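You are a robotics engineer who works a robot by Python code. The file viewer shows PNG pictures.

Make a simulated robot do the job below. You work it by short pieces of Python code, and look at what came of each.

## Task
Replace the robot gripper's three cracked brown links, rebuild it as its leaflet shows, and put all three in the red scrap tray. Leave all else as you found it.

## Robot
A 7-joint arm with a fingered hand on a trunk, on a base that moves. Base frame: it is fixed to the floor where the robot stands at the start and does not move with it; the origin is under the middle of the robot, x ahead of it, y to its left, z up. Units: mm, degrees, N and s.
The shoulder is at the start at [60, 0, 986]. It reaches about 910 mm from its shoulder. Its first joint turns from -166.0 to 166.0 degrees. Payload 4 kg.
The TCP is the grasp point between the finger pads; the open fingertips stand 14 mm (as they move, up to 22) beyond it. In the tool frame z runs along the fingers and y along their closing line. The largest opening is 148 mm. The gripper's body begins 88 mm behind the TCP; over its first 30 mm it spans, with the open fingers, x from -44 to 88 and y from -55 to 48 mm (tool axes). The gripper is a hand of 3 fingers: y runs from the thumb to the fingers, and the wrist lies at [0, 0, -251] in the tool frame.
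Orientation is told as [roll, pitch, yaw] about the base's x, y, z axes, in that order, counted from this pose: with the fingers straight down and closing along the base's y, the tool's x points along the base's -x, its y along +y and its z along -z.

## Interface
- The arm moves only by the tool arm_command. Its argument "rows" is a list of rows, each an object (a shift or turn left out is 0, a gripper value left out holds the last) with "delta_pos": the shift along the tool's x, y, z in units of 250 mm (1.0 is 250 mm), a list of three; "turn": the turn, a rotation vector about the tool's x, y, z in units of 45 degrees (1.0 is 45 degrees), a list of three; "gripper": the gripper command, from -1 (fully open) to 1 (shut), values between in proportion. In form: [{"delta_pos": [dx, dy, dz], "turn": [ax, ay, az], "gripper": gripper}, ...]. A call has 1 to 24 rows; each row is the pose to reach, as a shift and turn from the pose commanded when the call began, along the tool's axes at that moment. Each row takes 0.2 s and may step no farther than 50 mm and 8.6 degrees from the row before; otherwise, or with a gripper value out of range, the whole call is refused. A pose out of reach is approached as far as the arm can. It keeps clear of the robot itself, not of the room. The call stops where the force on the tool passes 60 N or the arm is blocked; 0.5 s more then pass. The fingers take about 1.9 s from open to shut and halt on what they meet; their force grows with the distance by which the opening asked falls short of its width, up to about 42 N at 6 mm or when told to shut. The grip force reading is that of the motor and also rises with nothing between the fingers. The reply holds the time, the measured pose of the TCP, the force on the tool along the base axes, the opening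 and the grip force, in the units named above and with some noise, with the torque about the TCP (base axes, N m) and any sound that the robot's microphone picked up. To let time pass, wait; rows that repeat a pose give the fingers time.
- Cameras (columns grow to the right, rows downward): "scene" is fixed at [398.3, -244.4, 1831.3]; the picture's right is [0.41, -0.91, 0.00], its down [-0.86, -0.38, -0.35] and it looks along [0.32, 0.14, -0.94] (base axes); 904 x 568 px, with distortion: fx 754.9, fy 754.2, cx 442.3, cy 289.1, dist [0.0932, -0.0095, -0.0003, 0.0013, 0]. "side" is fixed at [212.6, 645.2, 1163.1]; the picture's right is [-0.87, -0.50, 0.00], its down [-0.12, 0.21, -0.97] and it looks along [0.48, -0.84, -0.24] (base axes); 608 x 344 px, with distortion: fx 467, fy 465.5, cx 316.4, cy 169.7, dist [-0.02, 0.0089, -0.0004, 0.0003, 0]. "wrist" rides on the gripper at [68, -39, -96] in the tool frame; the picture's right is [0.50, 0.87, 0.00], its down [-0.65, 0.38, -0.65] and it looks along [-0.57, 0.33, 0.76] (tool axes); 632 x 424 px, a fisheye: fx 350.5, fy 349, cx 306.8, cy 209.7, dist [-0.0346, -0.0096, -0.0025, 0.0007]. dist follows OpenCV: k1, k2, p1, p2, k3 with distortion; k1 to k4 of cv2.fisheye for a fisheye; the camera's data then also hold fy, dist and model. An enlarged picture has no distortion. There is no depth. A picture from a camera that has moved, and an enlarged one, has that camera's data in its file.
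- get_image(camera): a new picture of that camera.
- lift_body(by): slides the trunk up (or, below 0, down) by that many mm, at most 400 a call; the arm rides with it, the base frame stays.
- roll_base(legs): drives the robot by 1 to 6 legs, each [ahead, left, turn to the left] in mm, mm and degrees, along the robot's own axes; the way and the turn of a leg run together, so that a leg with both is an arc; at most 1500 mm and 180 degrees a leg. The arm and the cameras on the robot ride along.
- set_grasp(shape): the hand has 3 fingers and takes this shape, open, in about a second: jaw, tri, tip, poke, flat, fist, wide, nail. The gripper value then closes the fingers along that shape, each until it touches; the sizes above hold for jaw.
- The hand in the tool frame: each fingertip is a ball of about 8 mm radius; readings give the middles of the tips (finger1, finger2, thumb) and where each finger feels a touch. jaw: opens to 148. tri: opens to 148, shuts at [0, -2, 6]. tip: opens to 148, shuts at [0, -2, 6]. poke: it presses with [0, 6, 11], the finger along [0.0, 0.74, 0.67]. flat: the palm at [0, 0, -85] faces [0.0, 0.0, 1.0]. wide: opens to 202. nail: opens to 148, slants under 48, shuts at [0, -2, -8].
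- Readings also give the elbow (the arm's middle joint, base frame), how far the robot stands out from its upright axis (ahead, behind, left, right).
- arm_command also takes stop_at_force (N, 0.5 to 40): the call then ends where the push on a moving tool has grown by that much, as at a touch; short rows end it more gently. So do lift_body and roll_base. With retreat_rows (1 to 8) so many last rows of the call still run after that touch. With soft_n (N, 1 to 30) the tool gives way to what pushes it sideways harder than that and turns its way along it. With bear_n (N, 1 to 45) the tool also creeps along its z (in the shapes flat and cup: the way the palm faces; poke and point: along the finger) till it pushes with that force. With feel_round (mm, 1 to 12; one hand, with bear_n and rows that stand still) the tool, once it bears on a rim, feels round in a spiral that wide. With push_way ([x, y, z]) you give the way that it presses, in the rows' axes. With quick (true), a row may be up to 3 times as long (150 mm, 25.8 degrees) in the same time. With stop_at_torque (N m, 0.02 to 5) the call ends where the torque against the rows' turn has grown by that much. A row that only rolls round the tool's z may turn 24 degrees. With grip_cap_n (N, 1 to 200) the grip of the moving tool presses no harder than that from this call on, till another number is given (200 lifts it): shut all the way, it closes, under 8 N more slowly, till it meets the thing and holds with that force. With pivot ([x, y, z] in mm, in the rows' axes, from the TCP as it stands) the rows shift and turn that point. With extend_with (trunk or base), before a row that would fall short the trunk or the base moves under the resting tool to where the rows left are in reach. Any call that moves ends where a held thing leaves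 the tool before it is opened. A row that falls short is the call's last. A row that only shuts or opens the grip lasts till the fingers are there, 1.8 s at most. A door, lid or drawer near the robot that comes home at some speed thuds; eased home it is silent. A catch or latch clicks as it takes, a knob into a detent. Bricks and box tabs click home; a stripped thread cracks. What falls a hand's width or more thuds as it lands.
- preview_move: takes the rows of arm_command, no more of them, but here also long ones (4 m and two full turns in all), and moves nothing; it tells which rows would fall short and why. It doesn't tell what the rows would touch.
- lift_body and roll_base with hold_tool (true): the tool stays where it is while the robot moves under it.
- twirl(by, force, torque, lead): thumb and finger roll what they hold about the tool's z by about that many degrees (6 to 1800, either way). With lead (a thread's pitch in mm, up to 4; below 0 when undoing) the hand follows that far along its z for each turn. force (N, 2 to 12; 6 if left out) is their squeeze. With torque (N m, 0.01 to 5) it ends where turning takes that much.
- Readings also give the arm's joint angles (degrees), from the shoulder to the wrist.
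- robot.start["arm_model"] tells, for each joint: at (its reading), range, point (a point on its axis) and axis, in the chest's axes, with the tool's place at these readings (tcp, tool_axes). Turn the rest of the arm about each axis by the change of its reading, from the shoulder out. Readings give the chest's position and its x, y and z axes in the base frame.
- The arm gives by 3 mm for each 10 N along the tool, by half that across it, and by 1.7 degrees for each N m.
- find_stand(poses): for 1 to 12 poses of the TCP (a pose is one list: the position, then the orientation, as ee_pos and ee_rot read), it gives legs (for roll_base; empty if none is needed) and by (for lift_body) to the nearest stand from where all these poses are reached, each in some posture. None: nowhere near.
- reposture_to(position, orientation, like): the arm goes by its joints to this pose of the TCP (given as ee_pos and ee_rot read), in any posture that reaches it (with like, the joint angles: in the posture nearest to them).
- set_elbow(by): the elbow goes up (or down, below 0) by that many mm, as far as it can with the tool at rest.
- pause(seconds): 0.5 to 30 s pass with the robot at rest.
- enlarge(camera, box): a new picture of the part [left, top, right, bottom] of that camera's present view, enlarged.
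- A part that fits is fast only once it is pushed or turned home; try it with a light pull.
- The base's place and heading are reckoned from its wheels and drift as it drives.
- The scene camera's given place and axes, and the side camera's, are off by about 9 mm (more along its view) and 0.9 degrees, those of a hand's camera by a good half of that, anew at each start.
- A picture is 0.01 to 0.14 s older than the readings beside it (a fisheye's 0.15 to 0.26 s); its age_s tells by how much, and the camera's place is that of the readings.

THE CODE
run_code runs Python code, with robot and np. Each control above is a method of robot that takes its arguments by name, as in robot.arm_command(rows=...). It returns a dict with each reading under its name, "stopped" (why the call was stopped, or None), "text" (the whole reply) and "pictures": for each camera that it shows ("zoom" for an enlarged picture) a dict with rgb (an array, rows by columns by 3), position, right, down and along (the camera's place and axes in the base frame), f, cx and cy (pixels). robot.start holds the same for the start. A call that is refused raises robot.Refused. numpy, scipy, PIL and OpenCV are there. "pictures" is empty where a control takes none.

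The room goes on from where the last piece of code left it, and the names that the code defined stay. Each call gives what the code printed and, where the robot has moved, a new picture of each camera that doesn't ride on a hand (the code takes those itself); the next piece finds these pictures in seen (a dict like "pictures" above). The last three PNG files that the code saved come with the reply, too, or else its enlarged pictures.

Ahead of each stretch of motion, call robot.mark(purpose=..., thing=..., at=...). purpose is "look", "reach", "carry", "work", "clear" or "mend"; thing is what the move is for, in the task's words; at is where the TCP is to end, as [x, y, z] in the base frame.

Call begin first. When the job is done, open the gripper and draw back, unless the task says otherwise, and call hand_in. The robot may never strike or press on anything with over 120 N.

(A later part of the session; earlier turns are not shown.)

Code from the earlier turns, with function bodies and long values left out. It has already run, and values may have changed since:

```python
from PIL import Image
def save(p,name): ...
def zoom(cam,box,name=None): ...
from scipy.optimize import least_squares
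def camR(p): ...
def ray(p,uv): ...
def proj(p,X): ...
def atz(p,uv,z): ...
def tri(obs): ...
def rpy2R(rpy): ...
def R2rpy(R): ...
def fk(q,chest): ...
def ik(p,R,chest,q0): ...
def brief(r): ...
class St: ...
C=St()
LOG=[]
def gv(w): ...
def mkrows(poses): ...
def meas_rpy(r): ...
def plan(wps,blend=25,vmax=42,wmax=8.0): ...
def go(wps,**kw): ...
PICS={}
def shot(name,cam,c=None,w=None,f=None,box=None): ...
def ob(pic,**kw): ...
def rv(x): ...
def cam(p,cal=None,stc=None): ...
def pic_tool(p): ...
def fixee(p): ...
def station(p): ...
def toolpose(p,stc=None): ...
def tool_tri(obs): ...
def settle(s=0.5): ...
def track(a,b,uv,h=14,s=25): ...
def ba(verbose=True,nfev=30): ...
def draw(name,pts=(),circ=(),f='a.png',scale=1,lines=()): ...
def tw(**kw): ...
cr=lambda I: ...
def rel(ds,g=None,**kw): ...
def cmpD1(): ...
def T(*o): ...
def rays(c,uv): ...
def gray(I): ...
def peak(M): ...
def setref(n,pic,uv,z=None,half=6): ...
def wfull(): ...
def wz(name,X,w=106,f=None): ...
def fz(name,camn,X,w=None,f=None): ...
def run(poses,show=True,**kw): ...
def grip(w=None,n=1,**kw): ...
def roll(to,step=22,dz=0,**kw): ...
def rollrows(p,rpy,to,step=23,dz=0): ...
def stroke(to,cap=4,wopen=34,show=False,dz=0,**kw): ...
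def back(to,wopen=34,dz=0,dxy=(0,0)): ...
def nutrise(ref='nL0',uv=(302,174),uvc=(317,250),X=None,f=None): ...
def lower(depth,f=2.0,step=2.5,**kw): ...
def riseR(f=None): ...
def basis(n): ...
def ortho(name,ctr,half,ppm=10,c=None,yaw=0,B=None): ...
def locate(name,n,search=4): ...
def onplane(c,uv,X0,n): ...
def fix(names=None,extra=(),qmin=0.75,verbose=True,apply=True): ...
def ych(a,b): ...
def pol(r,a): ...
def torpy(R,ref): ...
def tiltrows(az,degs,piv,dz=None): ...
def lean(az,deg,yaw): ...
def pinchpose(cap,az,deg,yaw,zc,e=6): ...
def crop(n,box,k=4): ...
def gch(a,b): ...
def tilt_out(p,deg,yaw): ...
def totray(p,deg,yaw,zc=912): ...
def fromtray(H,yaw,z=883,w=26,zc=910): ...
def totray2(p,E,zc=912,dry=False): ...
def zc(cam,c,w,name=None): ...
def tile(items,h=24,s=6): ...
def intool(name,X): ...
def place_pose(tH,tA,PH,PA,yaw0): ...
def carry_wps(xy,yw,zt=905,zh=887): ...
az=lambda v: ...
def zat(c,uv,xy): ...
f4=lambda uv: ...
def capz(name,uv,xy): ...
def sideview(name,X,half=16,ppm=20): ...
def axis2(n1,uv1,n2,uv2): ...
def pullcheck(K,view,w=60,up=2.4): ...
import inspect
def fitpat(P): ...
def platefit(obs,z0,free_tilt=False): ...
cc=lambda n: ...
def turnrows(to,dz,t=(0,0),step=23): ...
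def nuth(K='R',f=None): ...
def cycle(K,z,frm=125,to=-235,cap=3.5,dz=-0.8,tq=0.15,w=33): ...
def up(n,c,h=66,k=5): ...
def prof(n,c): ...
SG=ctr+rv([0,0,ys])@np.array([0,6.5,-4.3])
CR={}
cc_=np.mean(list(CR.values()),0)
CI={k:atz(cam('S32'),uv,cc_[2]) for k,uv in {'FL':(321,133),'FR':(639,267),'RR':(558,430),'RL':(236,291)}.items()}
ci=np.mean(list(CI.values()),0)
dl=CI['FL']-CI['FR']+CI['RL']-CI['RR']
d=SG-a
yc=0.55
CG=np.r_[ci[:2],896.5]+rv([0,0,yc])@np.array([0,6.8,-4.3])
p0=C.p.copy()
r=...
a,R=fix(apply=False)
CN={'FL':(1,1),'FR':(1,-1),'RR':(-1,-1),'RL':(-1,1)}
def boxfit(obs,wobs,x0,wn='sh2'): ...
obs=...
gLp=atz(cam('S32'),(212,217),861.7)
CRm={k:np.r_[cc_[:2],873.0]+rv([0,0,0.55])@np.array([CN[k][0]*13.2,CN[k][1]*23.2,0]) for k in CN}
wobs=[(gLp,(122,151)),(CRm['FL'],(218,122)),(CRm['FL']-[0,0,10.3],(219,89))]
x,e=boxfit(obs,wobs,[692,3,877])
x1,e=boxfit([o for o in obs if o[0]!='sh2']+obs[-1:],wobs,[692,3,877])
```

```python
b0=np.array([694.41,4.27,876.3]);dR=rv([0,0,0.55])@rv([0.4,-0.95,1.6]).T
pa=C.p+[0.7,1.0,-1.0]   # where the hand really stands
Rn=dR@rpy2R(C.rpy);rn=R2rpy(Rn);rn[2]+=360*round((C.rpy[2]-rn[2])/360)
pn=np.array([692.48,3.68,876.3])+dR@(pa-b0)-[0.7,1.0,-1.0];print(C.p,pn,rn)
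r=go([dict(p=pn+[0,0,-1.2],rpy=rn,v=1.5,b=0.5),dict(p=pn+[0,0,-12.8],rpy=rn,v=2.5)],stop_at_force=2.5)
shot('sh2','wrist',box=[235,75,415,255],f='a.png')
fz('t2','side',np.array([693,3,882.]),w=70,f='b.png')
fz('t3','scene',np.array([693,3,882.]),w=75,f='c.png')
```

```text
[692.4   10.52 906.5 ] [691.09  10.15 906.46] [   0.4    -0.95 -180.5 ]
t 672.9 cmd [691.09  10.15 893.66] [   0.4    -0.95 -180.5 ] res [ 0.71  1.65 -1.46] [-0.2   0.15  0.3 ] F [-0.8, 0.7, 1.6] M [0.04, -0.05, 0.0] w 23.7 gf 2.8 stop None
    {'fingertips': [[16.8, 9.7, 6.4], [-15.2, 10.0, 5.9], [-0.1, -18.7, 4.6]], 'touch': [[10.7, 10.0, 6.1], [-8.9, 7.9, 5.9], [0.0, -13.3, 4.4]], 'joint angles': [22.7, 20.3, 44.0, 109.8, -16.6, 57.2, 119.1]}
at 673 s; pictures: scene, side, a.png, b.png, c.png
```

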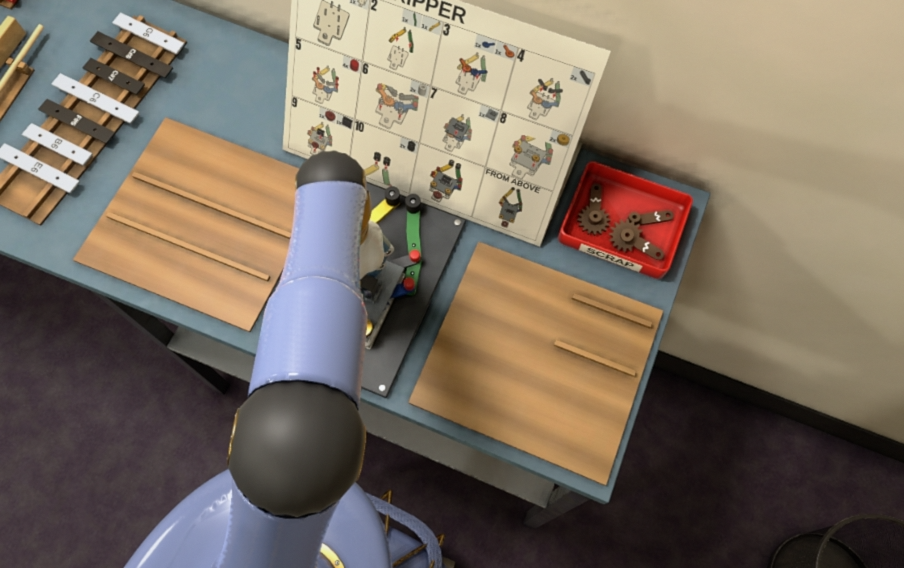

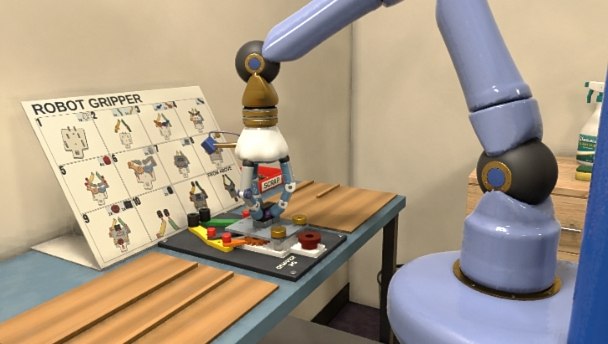

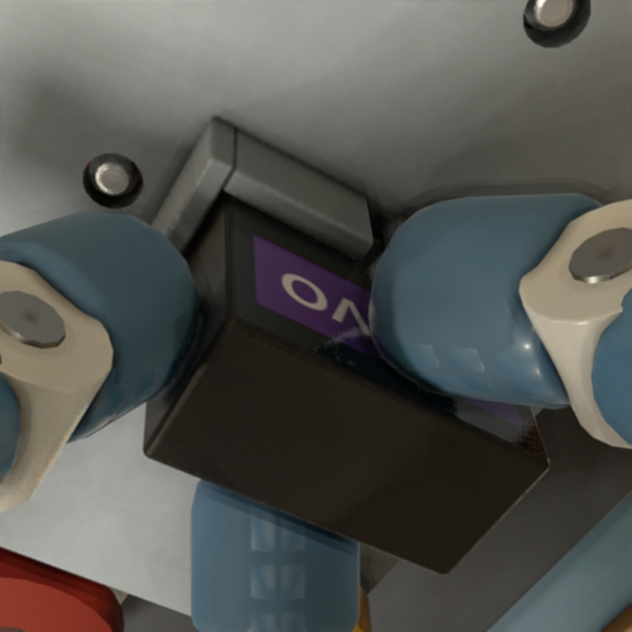

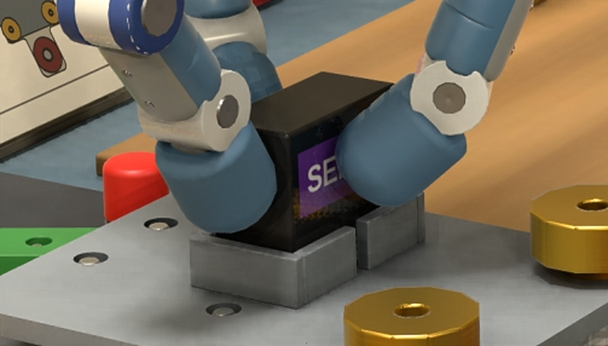

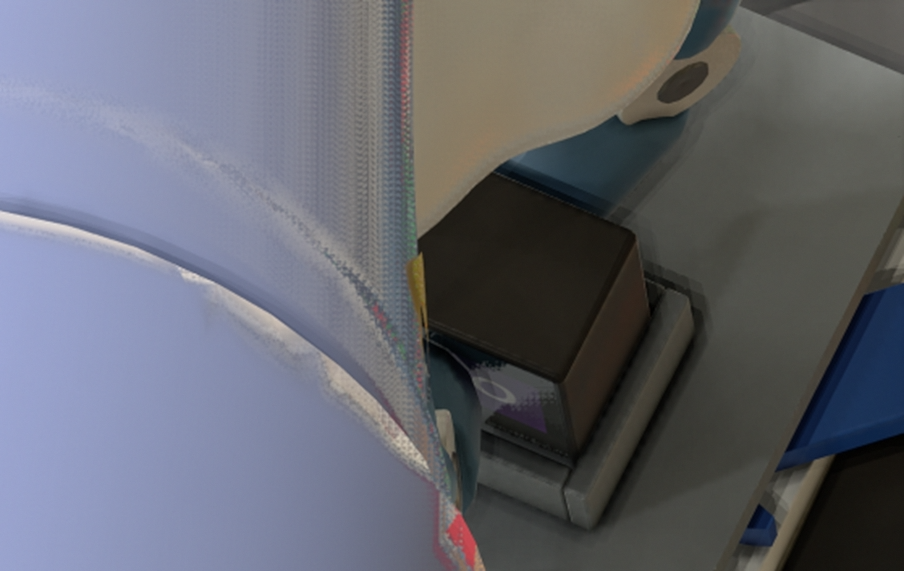

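```python
ims=[sideview(n,np.r_[692.8,3.6,890.],half=26,ppm=9) for n in ('D1','D2','t2')]
Image.fromarray(np.hstack(ims)).save('a.png')
print(zat(cam('t2'),(323,72),[702.0,-16.0]), zat(cam('t2'),(291,134),[682.4,23.3]))
i0=[i for i,l in enumerate(LOG) if l.get('r',{}).get('time_s',0)>495][0]
for i,l in enumerate(LOG[i0:i0+22]):
    r=l.get('r',{})
    try: print(i,r['time_s'],l['cmd'].round(1),l['rpy'].round(0)[2],'pos',r['ee_pos'],'F',r['wrist_force'],'w',r['gripper_width'],r['gripper_force'],r['fingertips'],(r['stopped'] or '')[:40],r.get('heard') or '')
    except Exception as e: print(i,'?',list(l.keys()))
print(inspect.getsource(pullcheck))
```

```text
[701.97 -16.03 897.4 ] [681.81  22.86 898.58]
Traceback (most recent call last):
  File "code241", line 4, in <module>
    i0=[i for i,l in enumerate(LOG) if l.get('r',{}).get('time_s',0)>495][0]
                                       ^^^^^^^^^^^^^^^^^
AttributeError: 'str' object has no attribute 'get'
at 673 s; pictures: a.png
```

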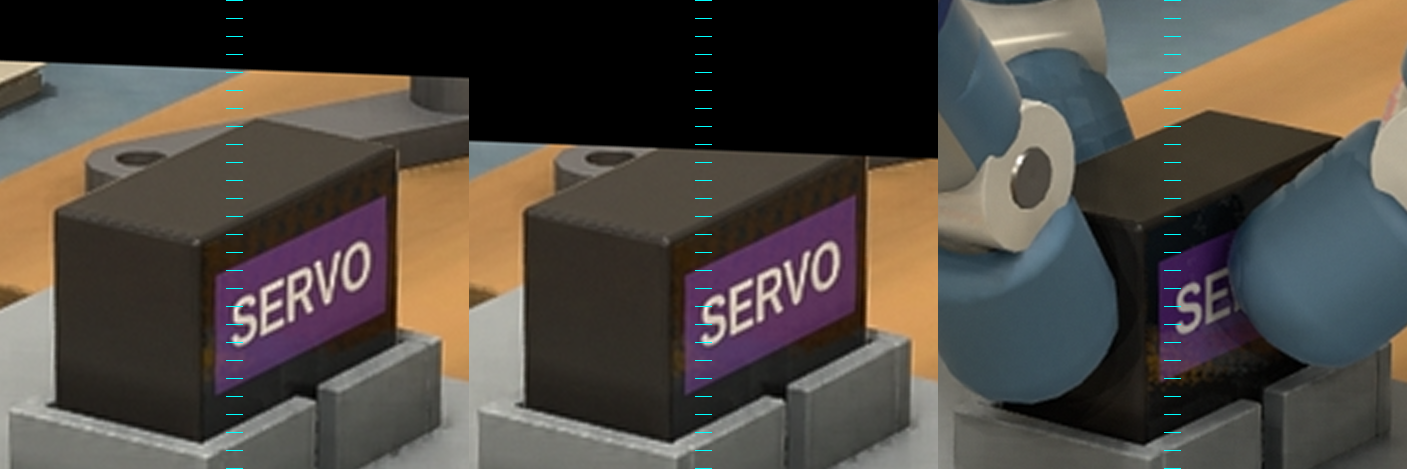

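```python
E=np.array([0,0,-180.]);p0=C.p.copy()
robot.mark(purpose='work',thing='servo',at=[691.6,2.6,905.])
r=run([(p0,C.rpy.copy(),gv(36))],show=False)
PICS['svLoose']=fz('t2','side',np.array([693,3,882.]),w=70)
r=go([dict(p=[p0[0],p0[1],917],rpy=E,v=14,b=5),dict(p=[691.7,2.7,922],rpy=E,v=8)],show=False)
r=grip(n=1,grip_cap_n=4)
fz('t2','side',np.array([693,3,895.]),w=70,f='b.png')
shot('sh2','wrist',box=[235,75,415,255],f='a.png')
ims=[sideview(n,np.r_[692.8,3.6,890.],half=26,ppm=9) for n in ('D1','t2')]
Image.fromarray(np.hstack(ims)).save('c.png')
```

```text
t 677.3 cmd [691.7   2.7 922. ] [   0.    0. -180.] res [ 0.4 -0.6 -0.7] [-0.1  0.   0.3] F [-0.1, -0.2, 0.0] M [0.0, -0.01, 0.02] w 0.0 gf 4.1 stop None
    {'mean force': [0.02, -0.16, -0.08], 'fingertips': [[6.7, 3.2, 6.6], [-6.1, 3.7, 6.2], [-0.6, -6.5, 6.4]], 'joint angles': [25.3, 16.7, 44.8, 108.5, -13.3, 60.1, 114.6]}
at 677 s; pictures: scene, side, b.png, a.png, c.png
```

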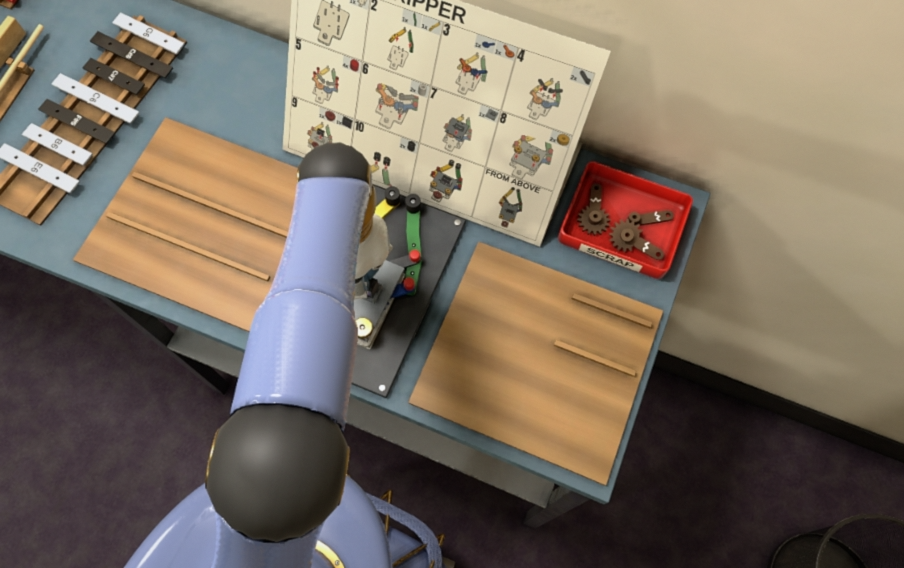

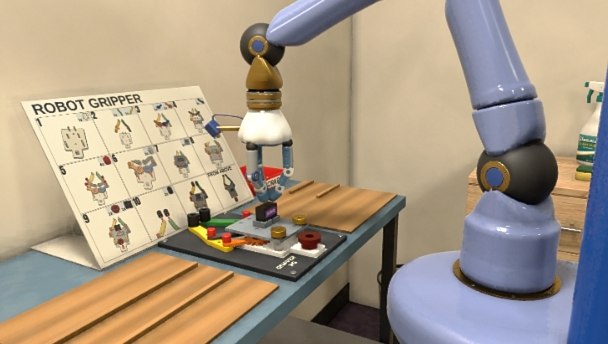

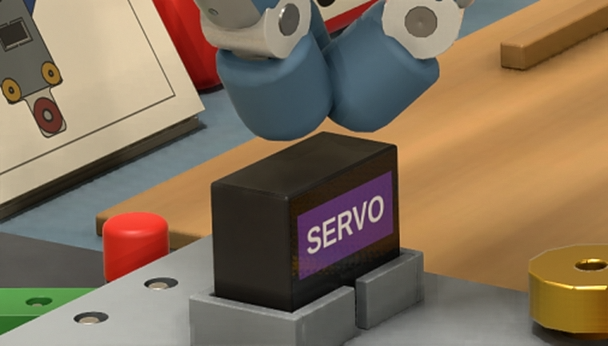

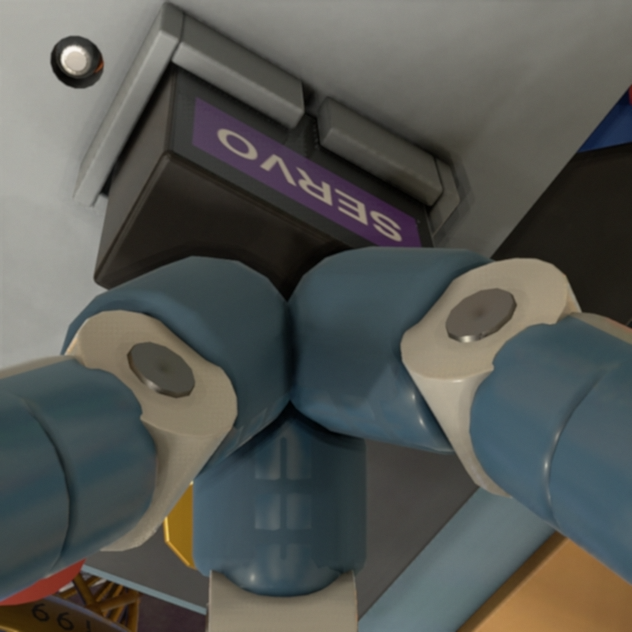

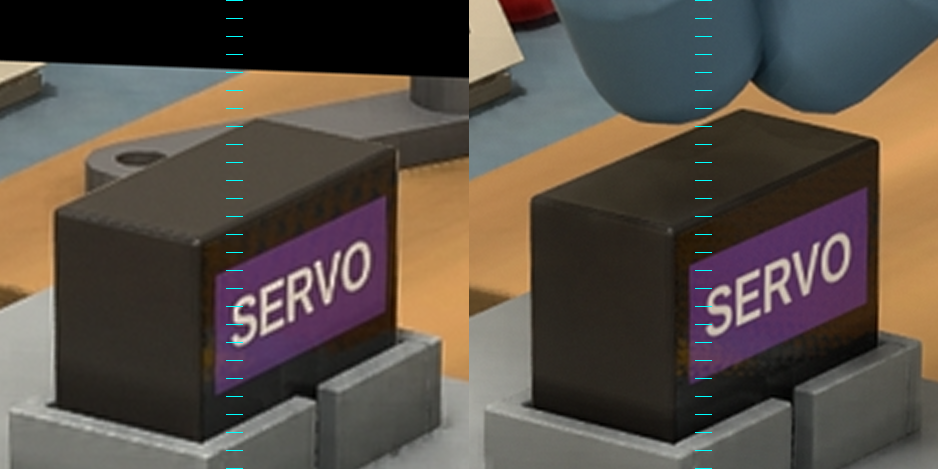

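```python
K=np.array([691.8,3.2,0])
r=run([(K+[0,0,z],E,None) for z in (918,913.5,909.5,906,903.5,903)])
print(r['text'][-300:])
fz('t2','side',np.array([693,3,895.]),w=70,f='b.png')
ims=[sideview(n,np.r_[692.8,3.6,890.],half=26,ppm=9) for n in ('D1','t2')]
Image.fromarray(np.hstack(ims)).save('c.png')
```

```text
t 678.7 cmd [691.8   3.2 903. ] [   0.    0. -180.] res [0.1 0.4 7.7] [-0.2  0.2  0.3] F [0.1, -1.1, 23.4] M [0.01, 0.06, -0.03] w 0.0 gf 4.0 stop None
    {'fingertips': [[6.9, 5.4, 5.8], [-6.1, 3.7, 6.2], [-0.6, -6.5, 6.4]], 'touch': [None, [-4.1, 1.0, 11.7], [-0.6, -4.0, 11.5]], 'joint angles': [24.4, 17.7, 44.1, 109.4, -14.3, 58.3, 115.5], 'heard': 'snap'}
about the tool's z of: [60.0, -330.0]
trunk travel left (down, up): [-422.0, 168.0]
robot x, y, heading: [235.4, -84.5, 0.4]
stands out: [549.0, 351.0, 313.0, 314.0]
chest position: [234.6, -88.6, 987.2]
chest axes: [[1.0, -0.0007, 0.0012], [0.0007, 1.0, 0.0002], [-0.0012, -0.0002, 1.0]]
heard: snap
at 679 s; pictures: scene, side, b.png, c.png
```

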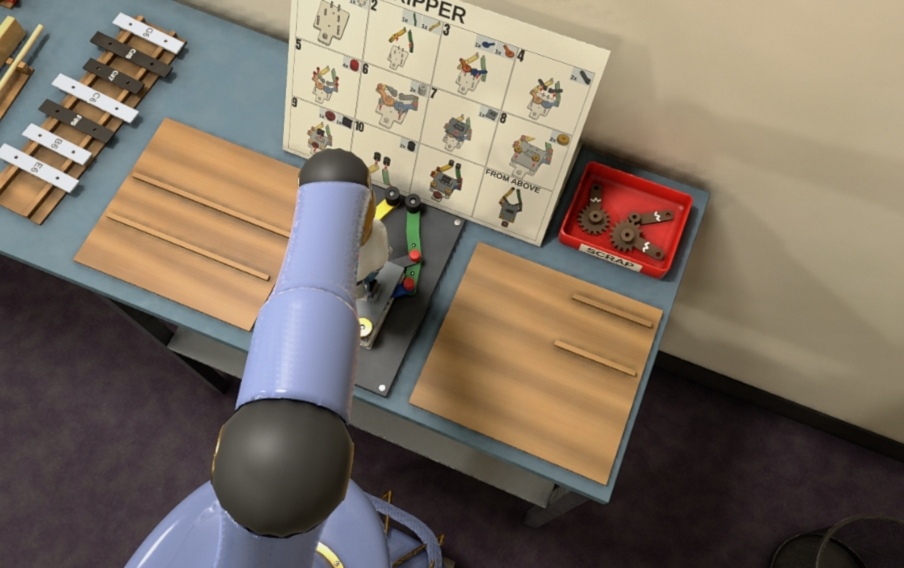

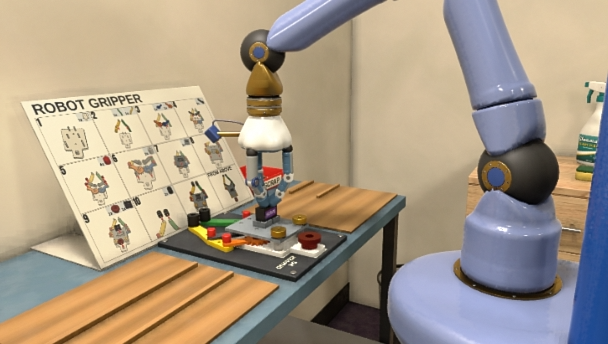

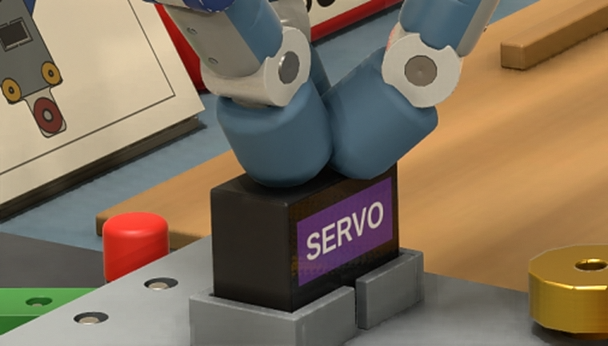

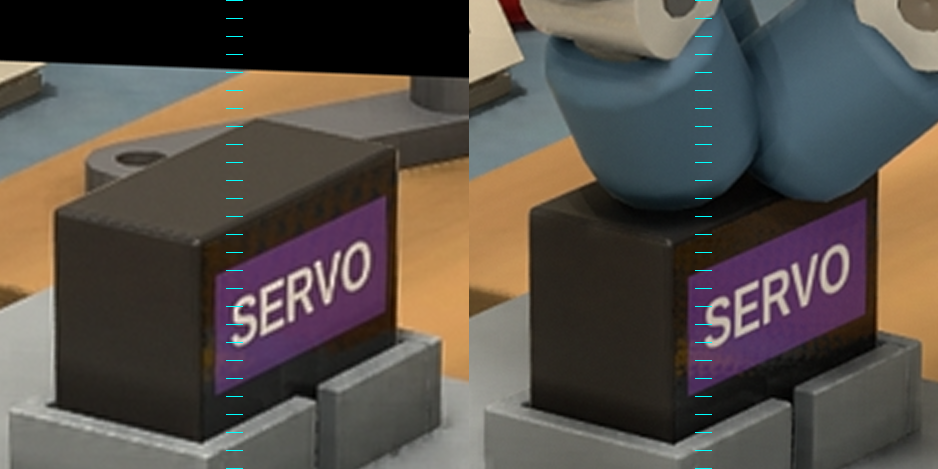

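```python
K2=np.array([691.7,9.3,0])
r=run([(K+[0,0,909],E,None),(K+[0,0,915],E,None),(K+[0,0,918],E,gv(14)),((K+K2)/2+[0,0,919],E,gv(30)),(K2+[0,0,917.5],E,gv(44))],show=False);print(r.get('heard'),r['gripper_width'],r['ee_pos'])
PICS['svHome']=fz('t2','side',np.array([693,3,885.]),w=70)
ims=[sideview(n,np.r_[692.8,3.6,885.],half=26,ppm=9) for n in ('D1','t2')]
r=go([dict(p=K2+[0,0,894],v=8)],stop_at_force=3)
if not r['stopped']:
    r=grip(n=1,grip_cap_n=3.5)
    fz('p0','side',np.array([693,3,872.]),w=90)
    r=rel([[0,0,1.2],[0,0,2.4]],stop_at_force=3)
    fz('p1','side',np.array([693,3,872.]),w=90)
    Image.fromarray(np.vstack([PICS['p0']['rgb'],PICS['p1']['rgb']]).astype('uint8')).save('a.png')
    for nm,uv in (('servo',(292,190)),('cradle',(292,222)),('nutL',(388,232)),('plate',(120,235))): print(nm,track('p0','p1',uv,h=12,s=14))
Image.fromarray(np.hstack(ims)).save('c.png')
```

```text
None 36.7 [692.3, 9.1, 916.7]
t 681.8 cmd [691.7   9.3 894. ] [   0.    0. -180.] res [ 0.2  1.  -0.6] [-0.1  0.   0.3] F [0.3, 0.5, -0.1] M [-0.02, 0.01, 0.02] w 43.4 gf 0.1 stop None
    {'fingertips': [[25.0, 14.5, 6.2], [-25.9, 14.8, 6.1], [-0.1, -30.1, 6.2]], 'joint angles': [22.3, 19.4, 42.8, 110.6, -15.5, 56.0, 117.4]}
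t 683.4 cmd [691.7   9.3 894. ] [   0.    0. -180.] res [ 0.3  0.2 -1.1] [-0.1  0.1  0.3] F [-0.1, 1.9, -0.3] M [0.02, -0.02, -0.03] w 21.8 gf 2.9 stop None
    {'mean force': [0.08, 0.46, -0.09], 'fingertips': [[16.9, 9.8, 5.5], [-16.3, 9.5, 6.1], [-0.5, -20.0, 5.8]], 'touch': [[11.2, 10.0, 6.0], [-9.0, 8.6, 6.1], [0.2, -13.7, 6.2]], 'joint angles': [22.3, 19.3, 42.9, 110.6, -15.5, 55.9, 117.4]}
t 684.6 cmd [691.7   9.3 894. ] [   0.    0. -180.] res [ 0.1  0.4 -0.8] [-0.1  0.1  0.3] F [0.2, 0.4, 0.5] M [0.0, 0.03, -0.02] w 21.4 gf 3.0 stop stopped in row 2: the force on the tool changed by as much as was asked; the commanded pose now lies on the row's line, as far along as the tool got
    {'fingertips': [[16.9, 9.8, 5.5], [-15.9, 7.9, 6.8], [-0.5, -20.0, 5.8]], 'touch': [[11.7, 10.8, 6.3], [-8.8, 7.8, 6.1], [-0.1, -13.1, 6.0]], 'joint angles': [22.2, 19.3, 42.8, 110.6, -15.5, 56.0, 117.5]}
servo (array([292.01, 190.01]), np.float32(0.9989265))
cradle (array([291.55, 221.82]), np.float32(0.91653144))
nutL (array([388.09, 232.01]), np.float32(0.99806815))
plate (array([120.  , 234.79]), np.float32(0.9379123))
at 685 s; pictures: scene, side, a.png, c.png
```

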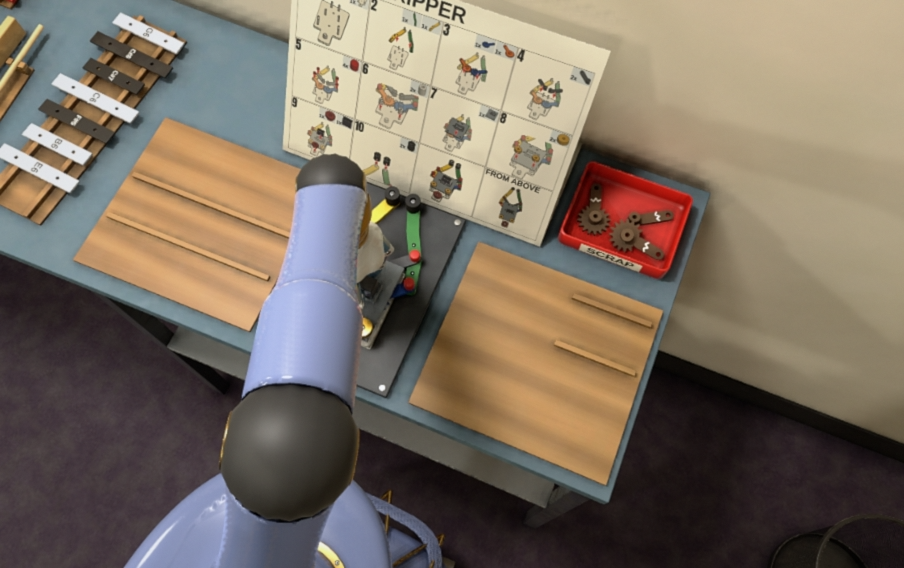

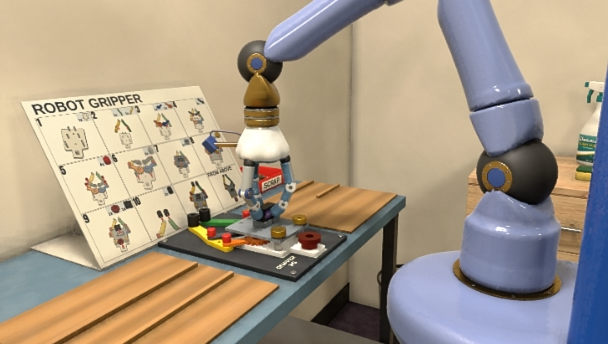

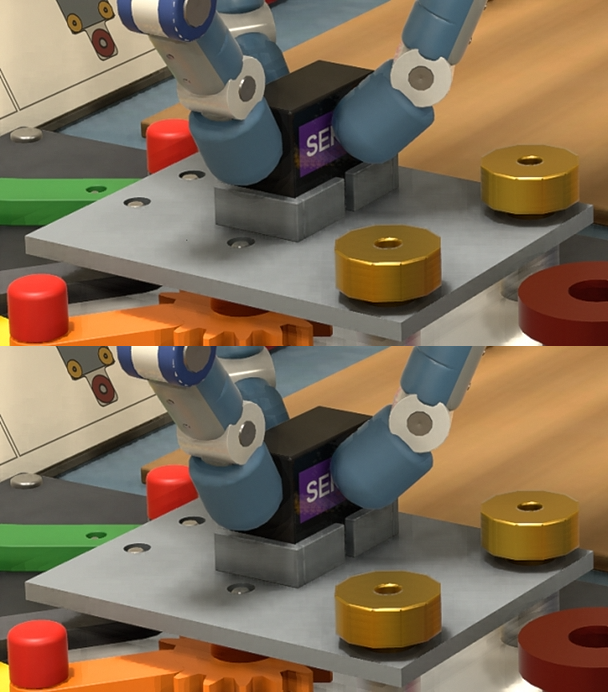

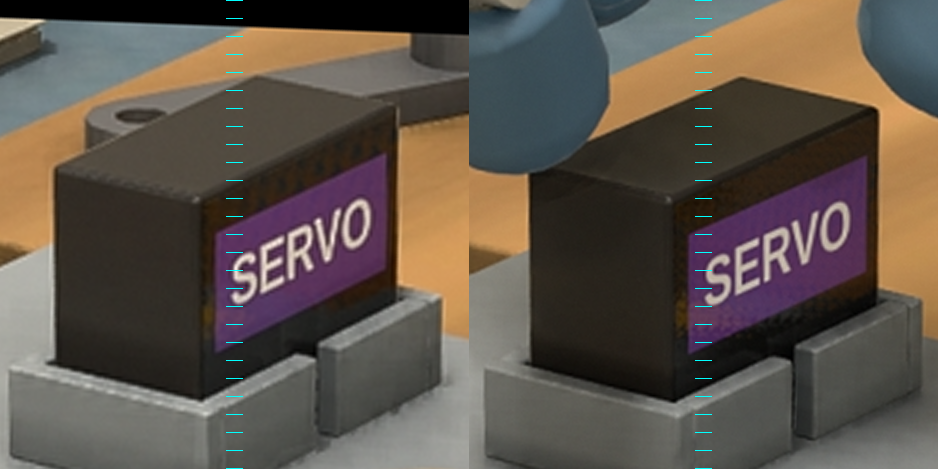

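```python
robot.mark(purpose='clear',thing='robot gripper',at=[610.,190.,1000.])
p0=C.p.copy()
r=run([(p0,C.rpy.copy(),gv(44))],show=False);print(r.get('heard'),r['gripper_width'])
r=go([dict(p=[p0[0],p0[1],950],w=50,v=20,b=28),dict(p=[610,190,1000],w=120,v=40)],grip_cap_n=200)
shot('F1','scene',(370,255),150,f='a.png');shot('F2','scene',(355,325),150,f='b.png')
shot('F3','side',(262,230),180,f='c.png')
```

```text
None 41.9
t 688.2 cmd [ 610.  190. 1000.] [   0.    0. -180.] res [-2.1 -0.1 -2.1] [0.  0.1 0.3] F [0.0, -0.6, 0.7] M [-0.02, 0.0, 0.01] w 104.4 gf 0.2 stop None
    {'fingertips': [[53.4, 31.0, 5.6], [-52.7, 30.7, 6.1], [1.1, -61.9, 5.4]], 'joint angles': [1.3, 15.6, 51.9, 96.7, -12.7, 73.8, 142.8]}
at 688 s; pictures: scene, side, a.png, b.png, c.png
```

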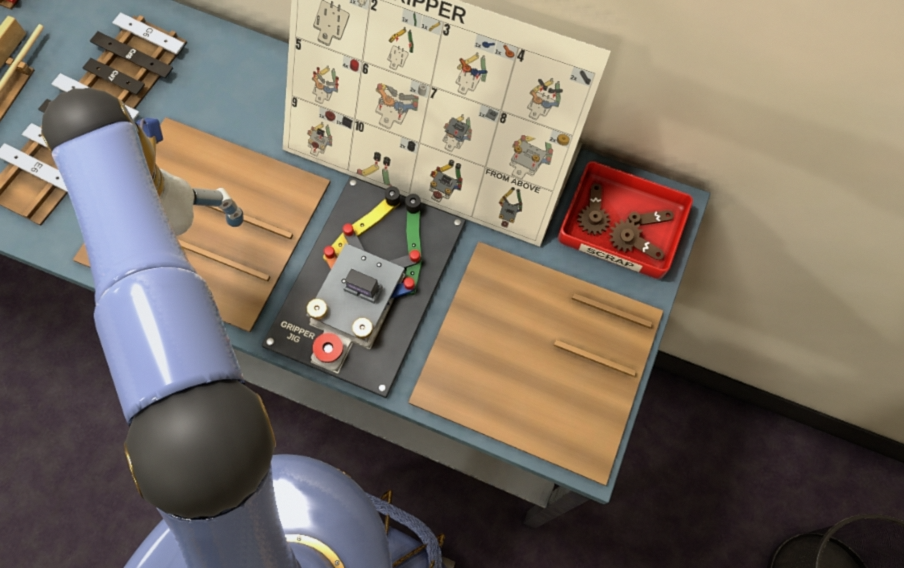

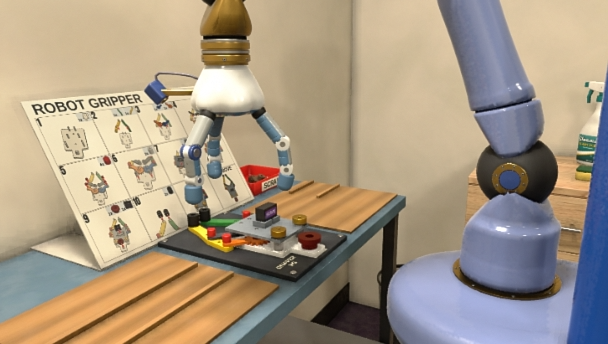

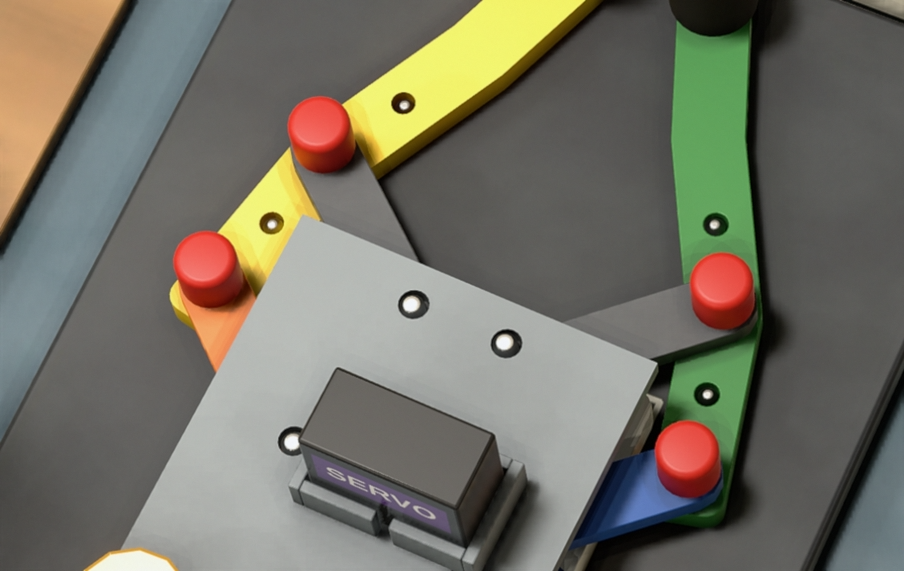

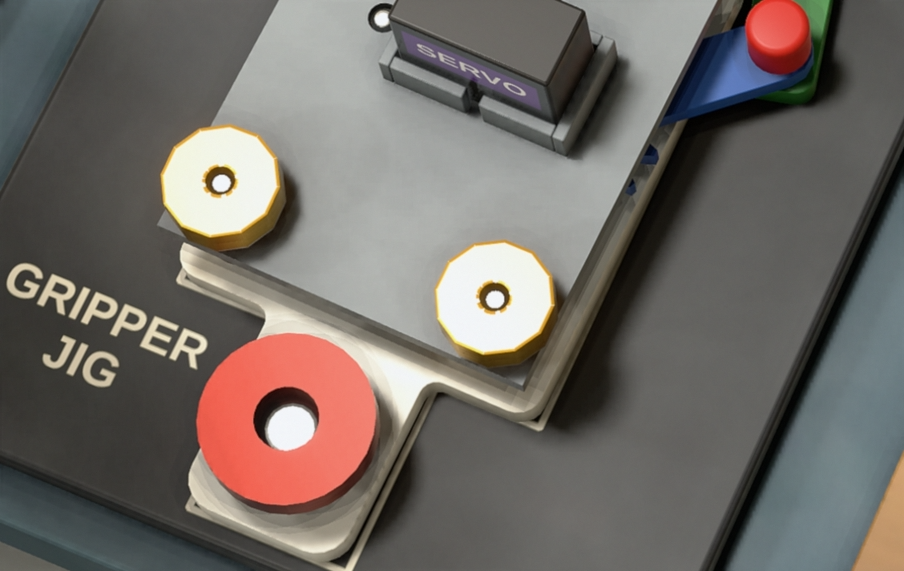

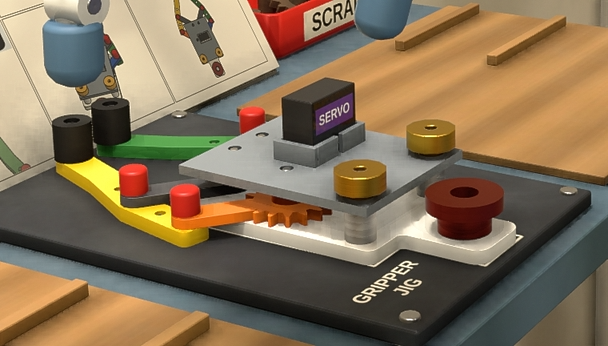

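```python
shot('G1','side',(235,230),110);shot('G2','side',(290,235),110);shot('G6','side',(205,228),101)
rows=[np.hstack([PICS[a]['rgb'],PICS[b]['rgb']]) for a,b in (('D1','G1'),('D2','G2'),('D6','G6'))]
Image.fromarray(np.vstack(rows).astype('uint8')).save('a.png')
s0=robot.start['pictures']['scene']['rgb'];s1=robot.get_image(camera='scene')['pictures']['scene']['rgb']
Image.fromarray(np.vstack([s0,s1]).astype('uint8')).save('b.png')
shot('G7','scene',(626,220),160);shot('G8','scene',(440,125),340)
Image.fromarray(np.vstack([PICS['G7']['rgb'],PICS['G8']['rgb']]).astype('uint8')).save('c.png')
```

```text
at 688 s; pictures: a.png, b.png, c.png
```

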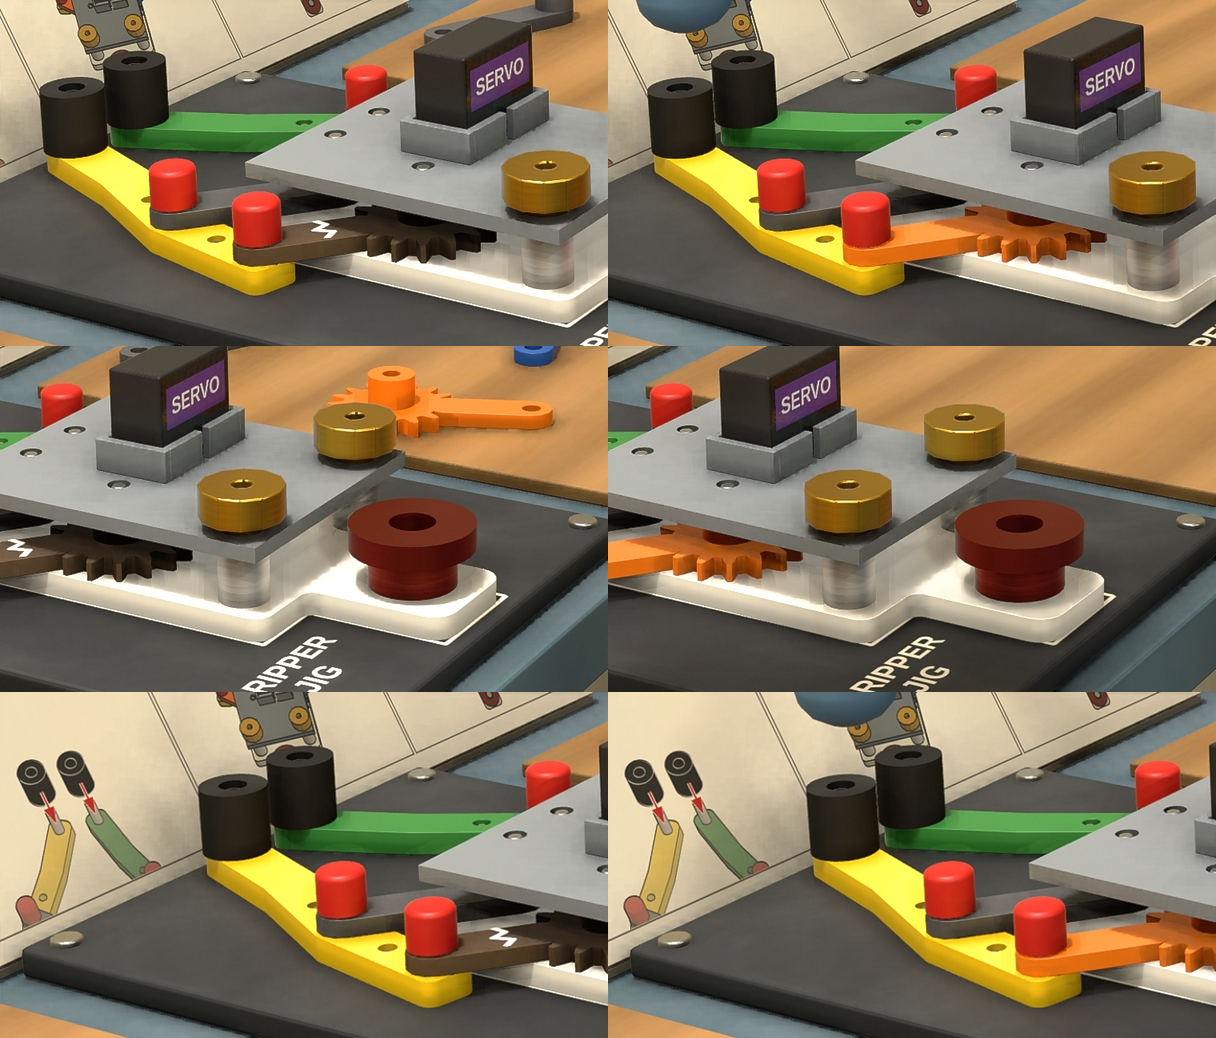

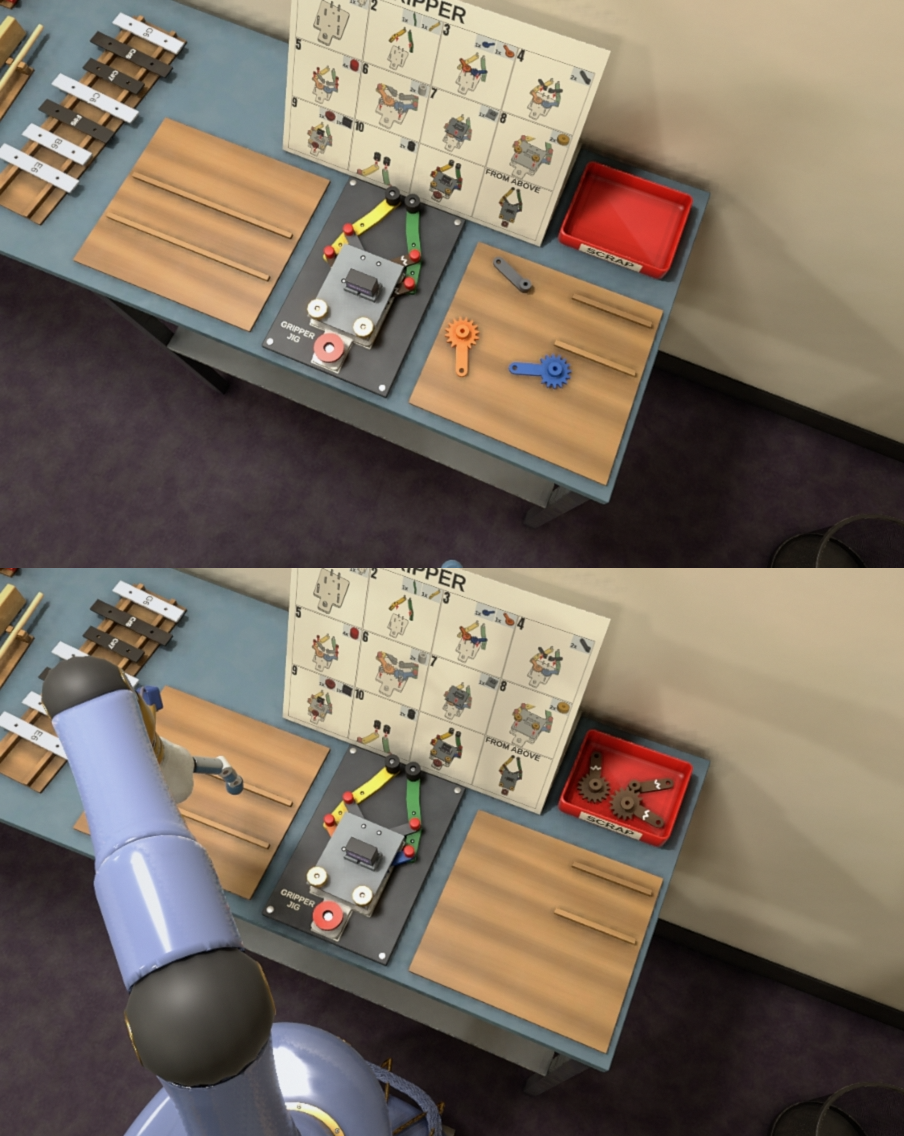

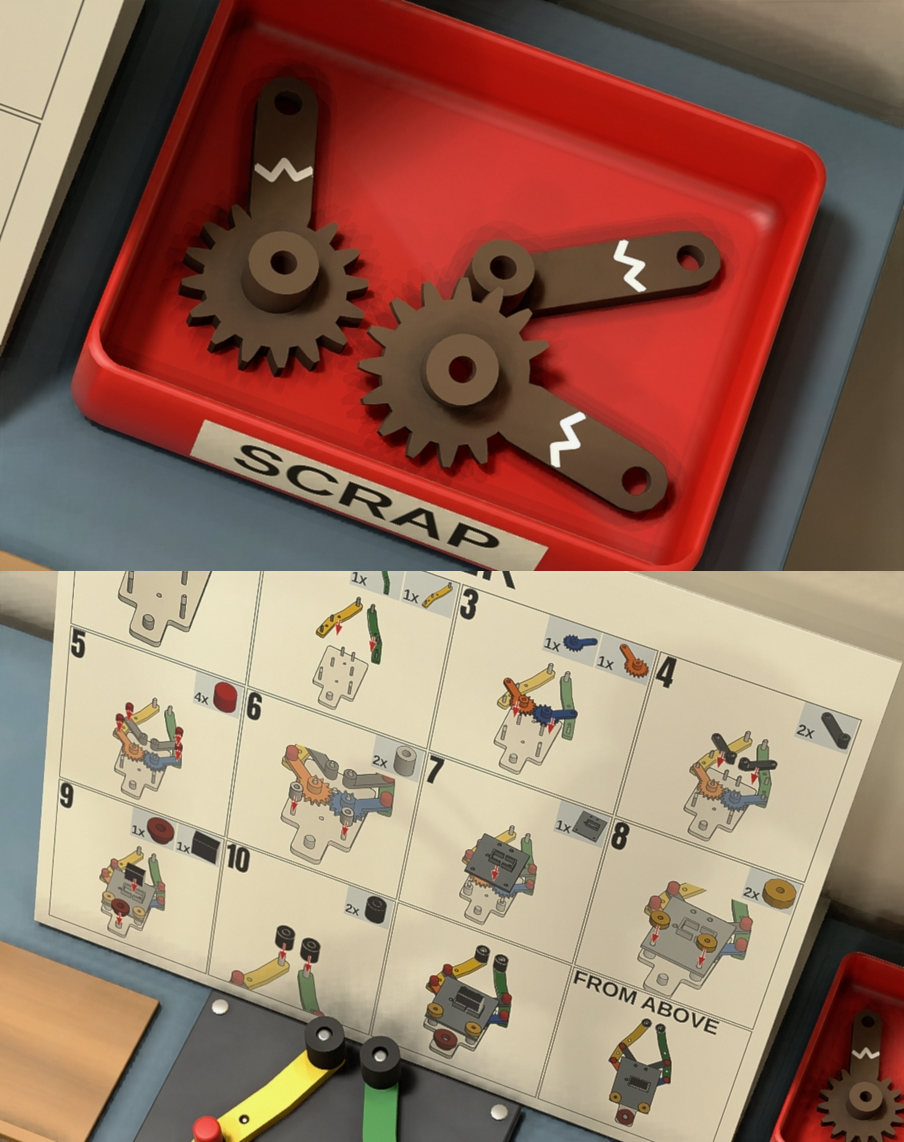

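```python
for nm,a,b,uv,h in (('flange','D2','G2',(412,175),22),('flange foot/base','D2','G2',(490,272),16),('tipY','D6','G6',(233,94),18),('tipG','D6','G6',(302,66),18),('capYf','D6','G6',(341,180),20),('capYr','D6','G6',(431,215),20),('capGf','D6','G6',(547,78),14),('servo','D1','G1',(497,78),20),('nutL','D2','G2',(242,138),12),('nutR','D2','G2',(355,70),12),('rivet','D2','G2',(583,175),12),('rivet6','D6','G6',(65,247),14)):
    p,q=track(a,b,uv,h=h,s=10);print(nm,((p-uv)/3.15).round(2),round(float(q),2))
for nm,uv in (('capYr',(206,260)),('capYf',(320,125)),('capGf',(721,280)),('capGr',(687,450))):
    p,q=track('S1','F1',uv,h=22,s=10);print(nm,((p-uv)/4.3).round(2),round(float(q),2))
print(robot.get_image(camera='side')['text'][:300])
```

```text
flange [-0.25  0.6 ] 0.99
flange foot/base [ 1.9  -1.59] 0.93
tipY [0.16 0.05] 0.99
tipG [-0.01 -0.1 ] 0.96
capYf [0.13 0.04] 0.99
capYr [ 0.37 -0.  ] 1.0
capGf [ 0.45 -0.03] 0.99
servo [0.79 0.12] 0.84
nutL [-0.51  0.29] 0.86
nutR [0.54 0.44] 0.79
rivet [ 0.   -0.01] 1.0
rivet6 [ 0. -0.] 1.0
capYr [0.05 0.24] 1.0
capYf [-0.15  0.08] 0.99
capGf [0.14 0.49] 0.99
capGr [-0.36  0.36] 0.99
taken
at 688 s; pictures: none, as the robot has not moved
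```

```python
Image.fromarray(np.vstack([crop('D2',(200,190,530,320),4),crop('G2',(200,190,530,320),4)])).save('a.png')
```

```text
at 688 s; pictures: a.png
```

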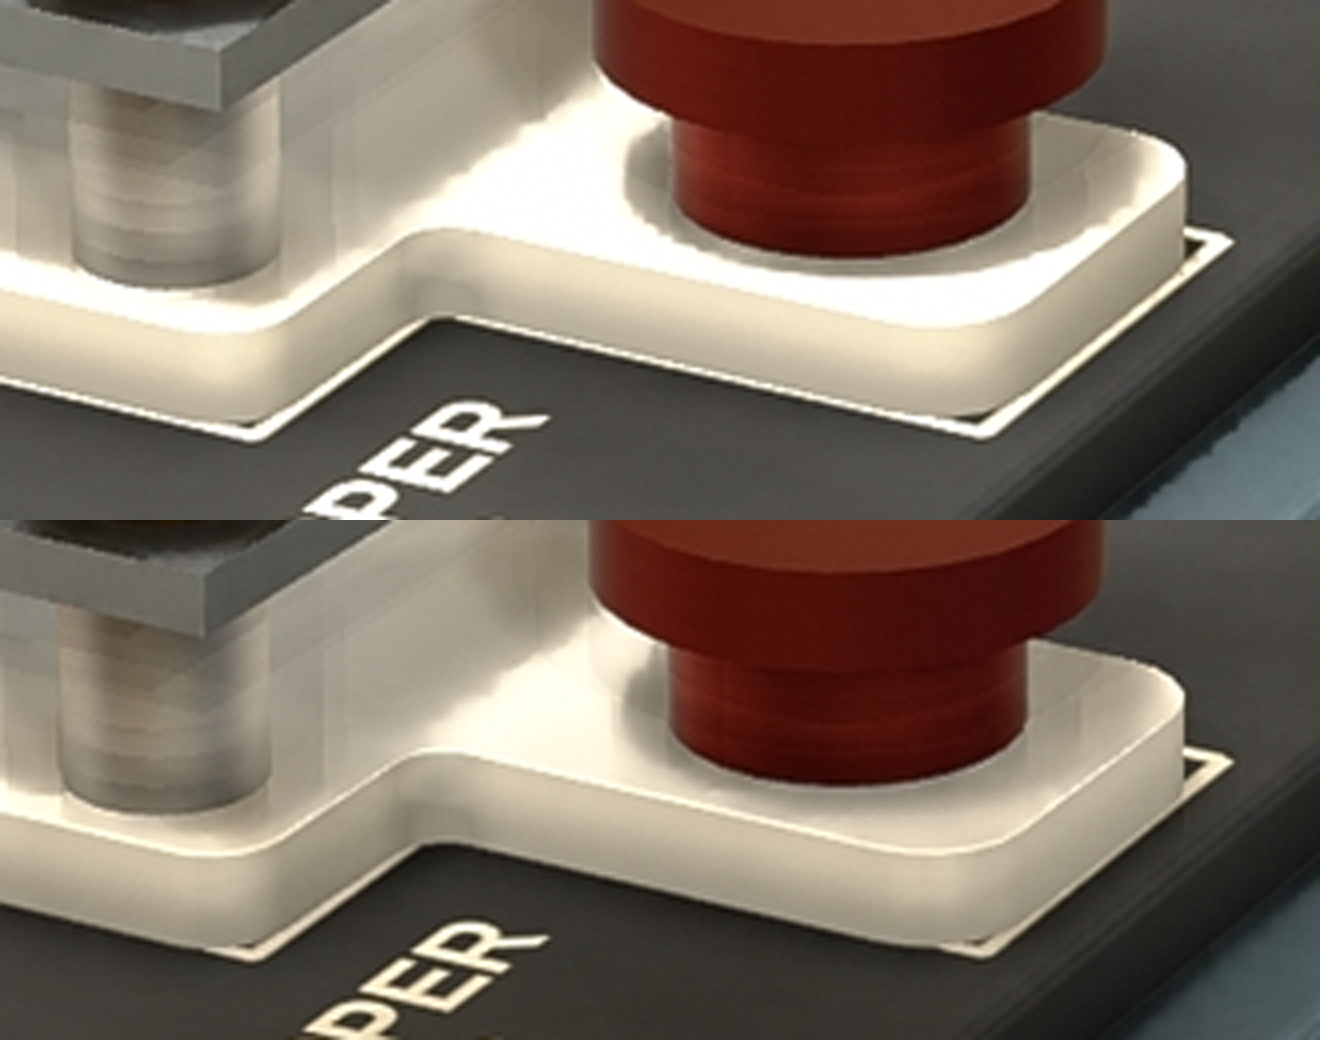

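Request:
hand_in()

```text
Handed in.
```

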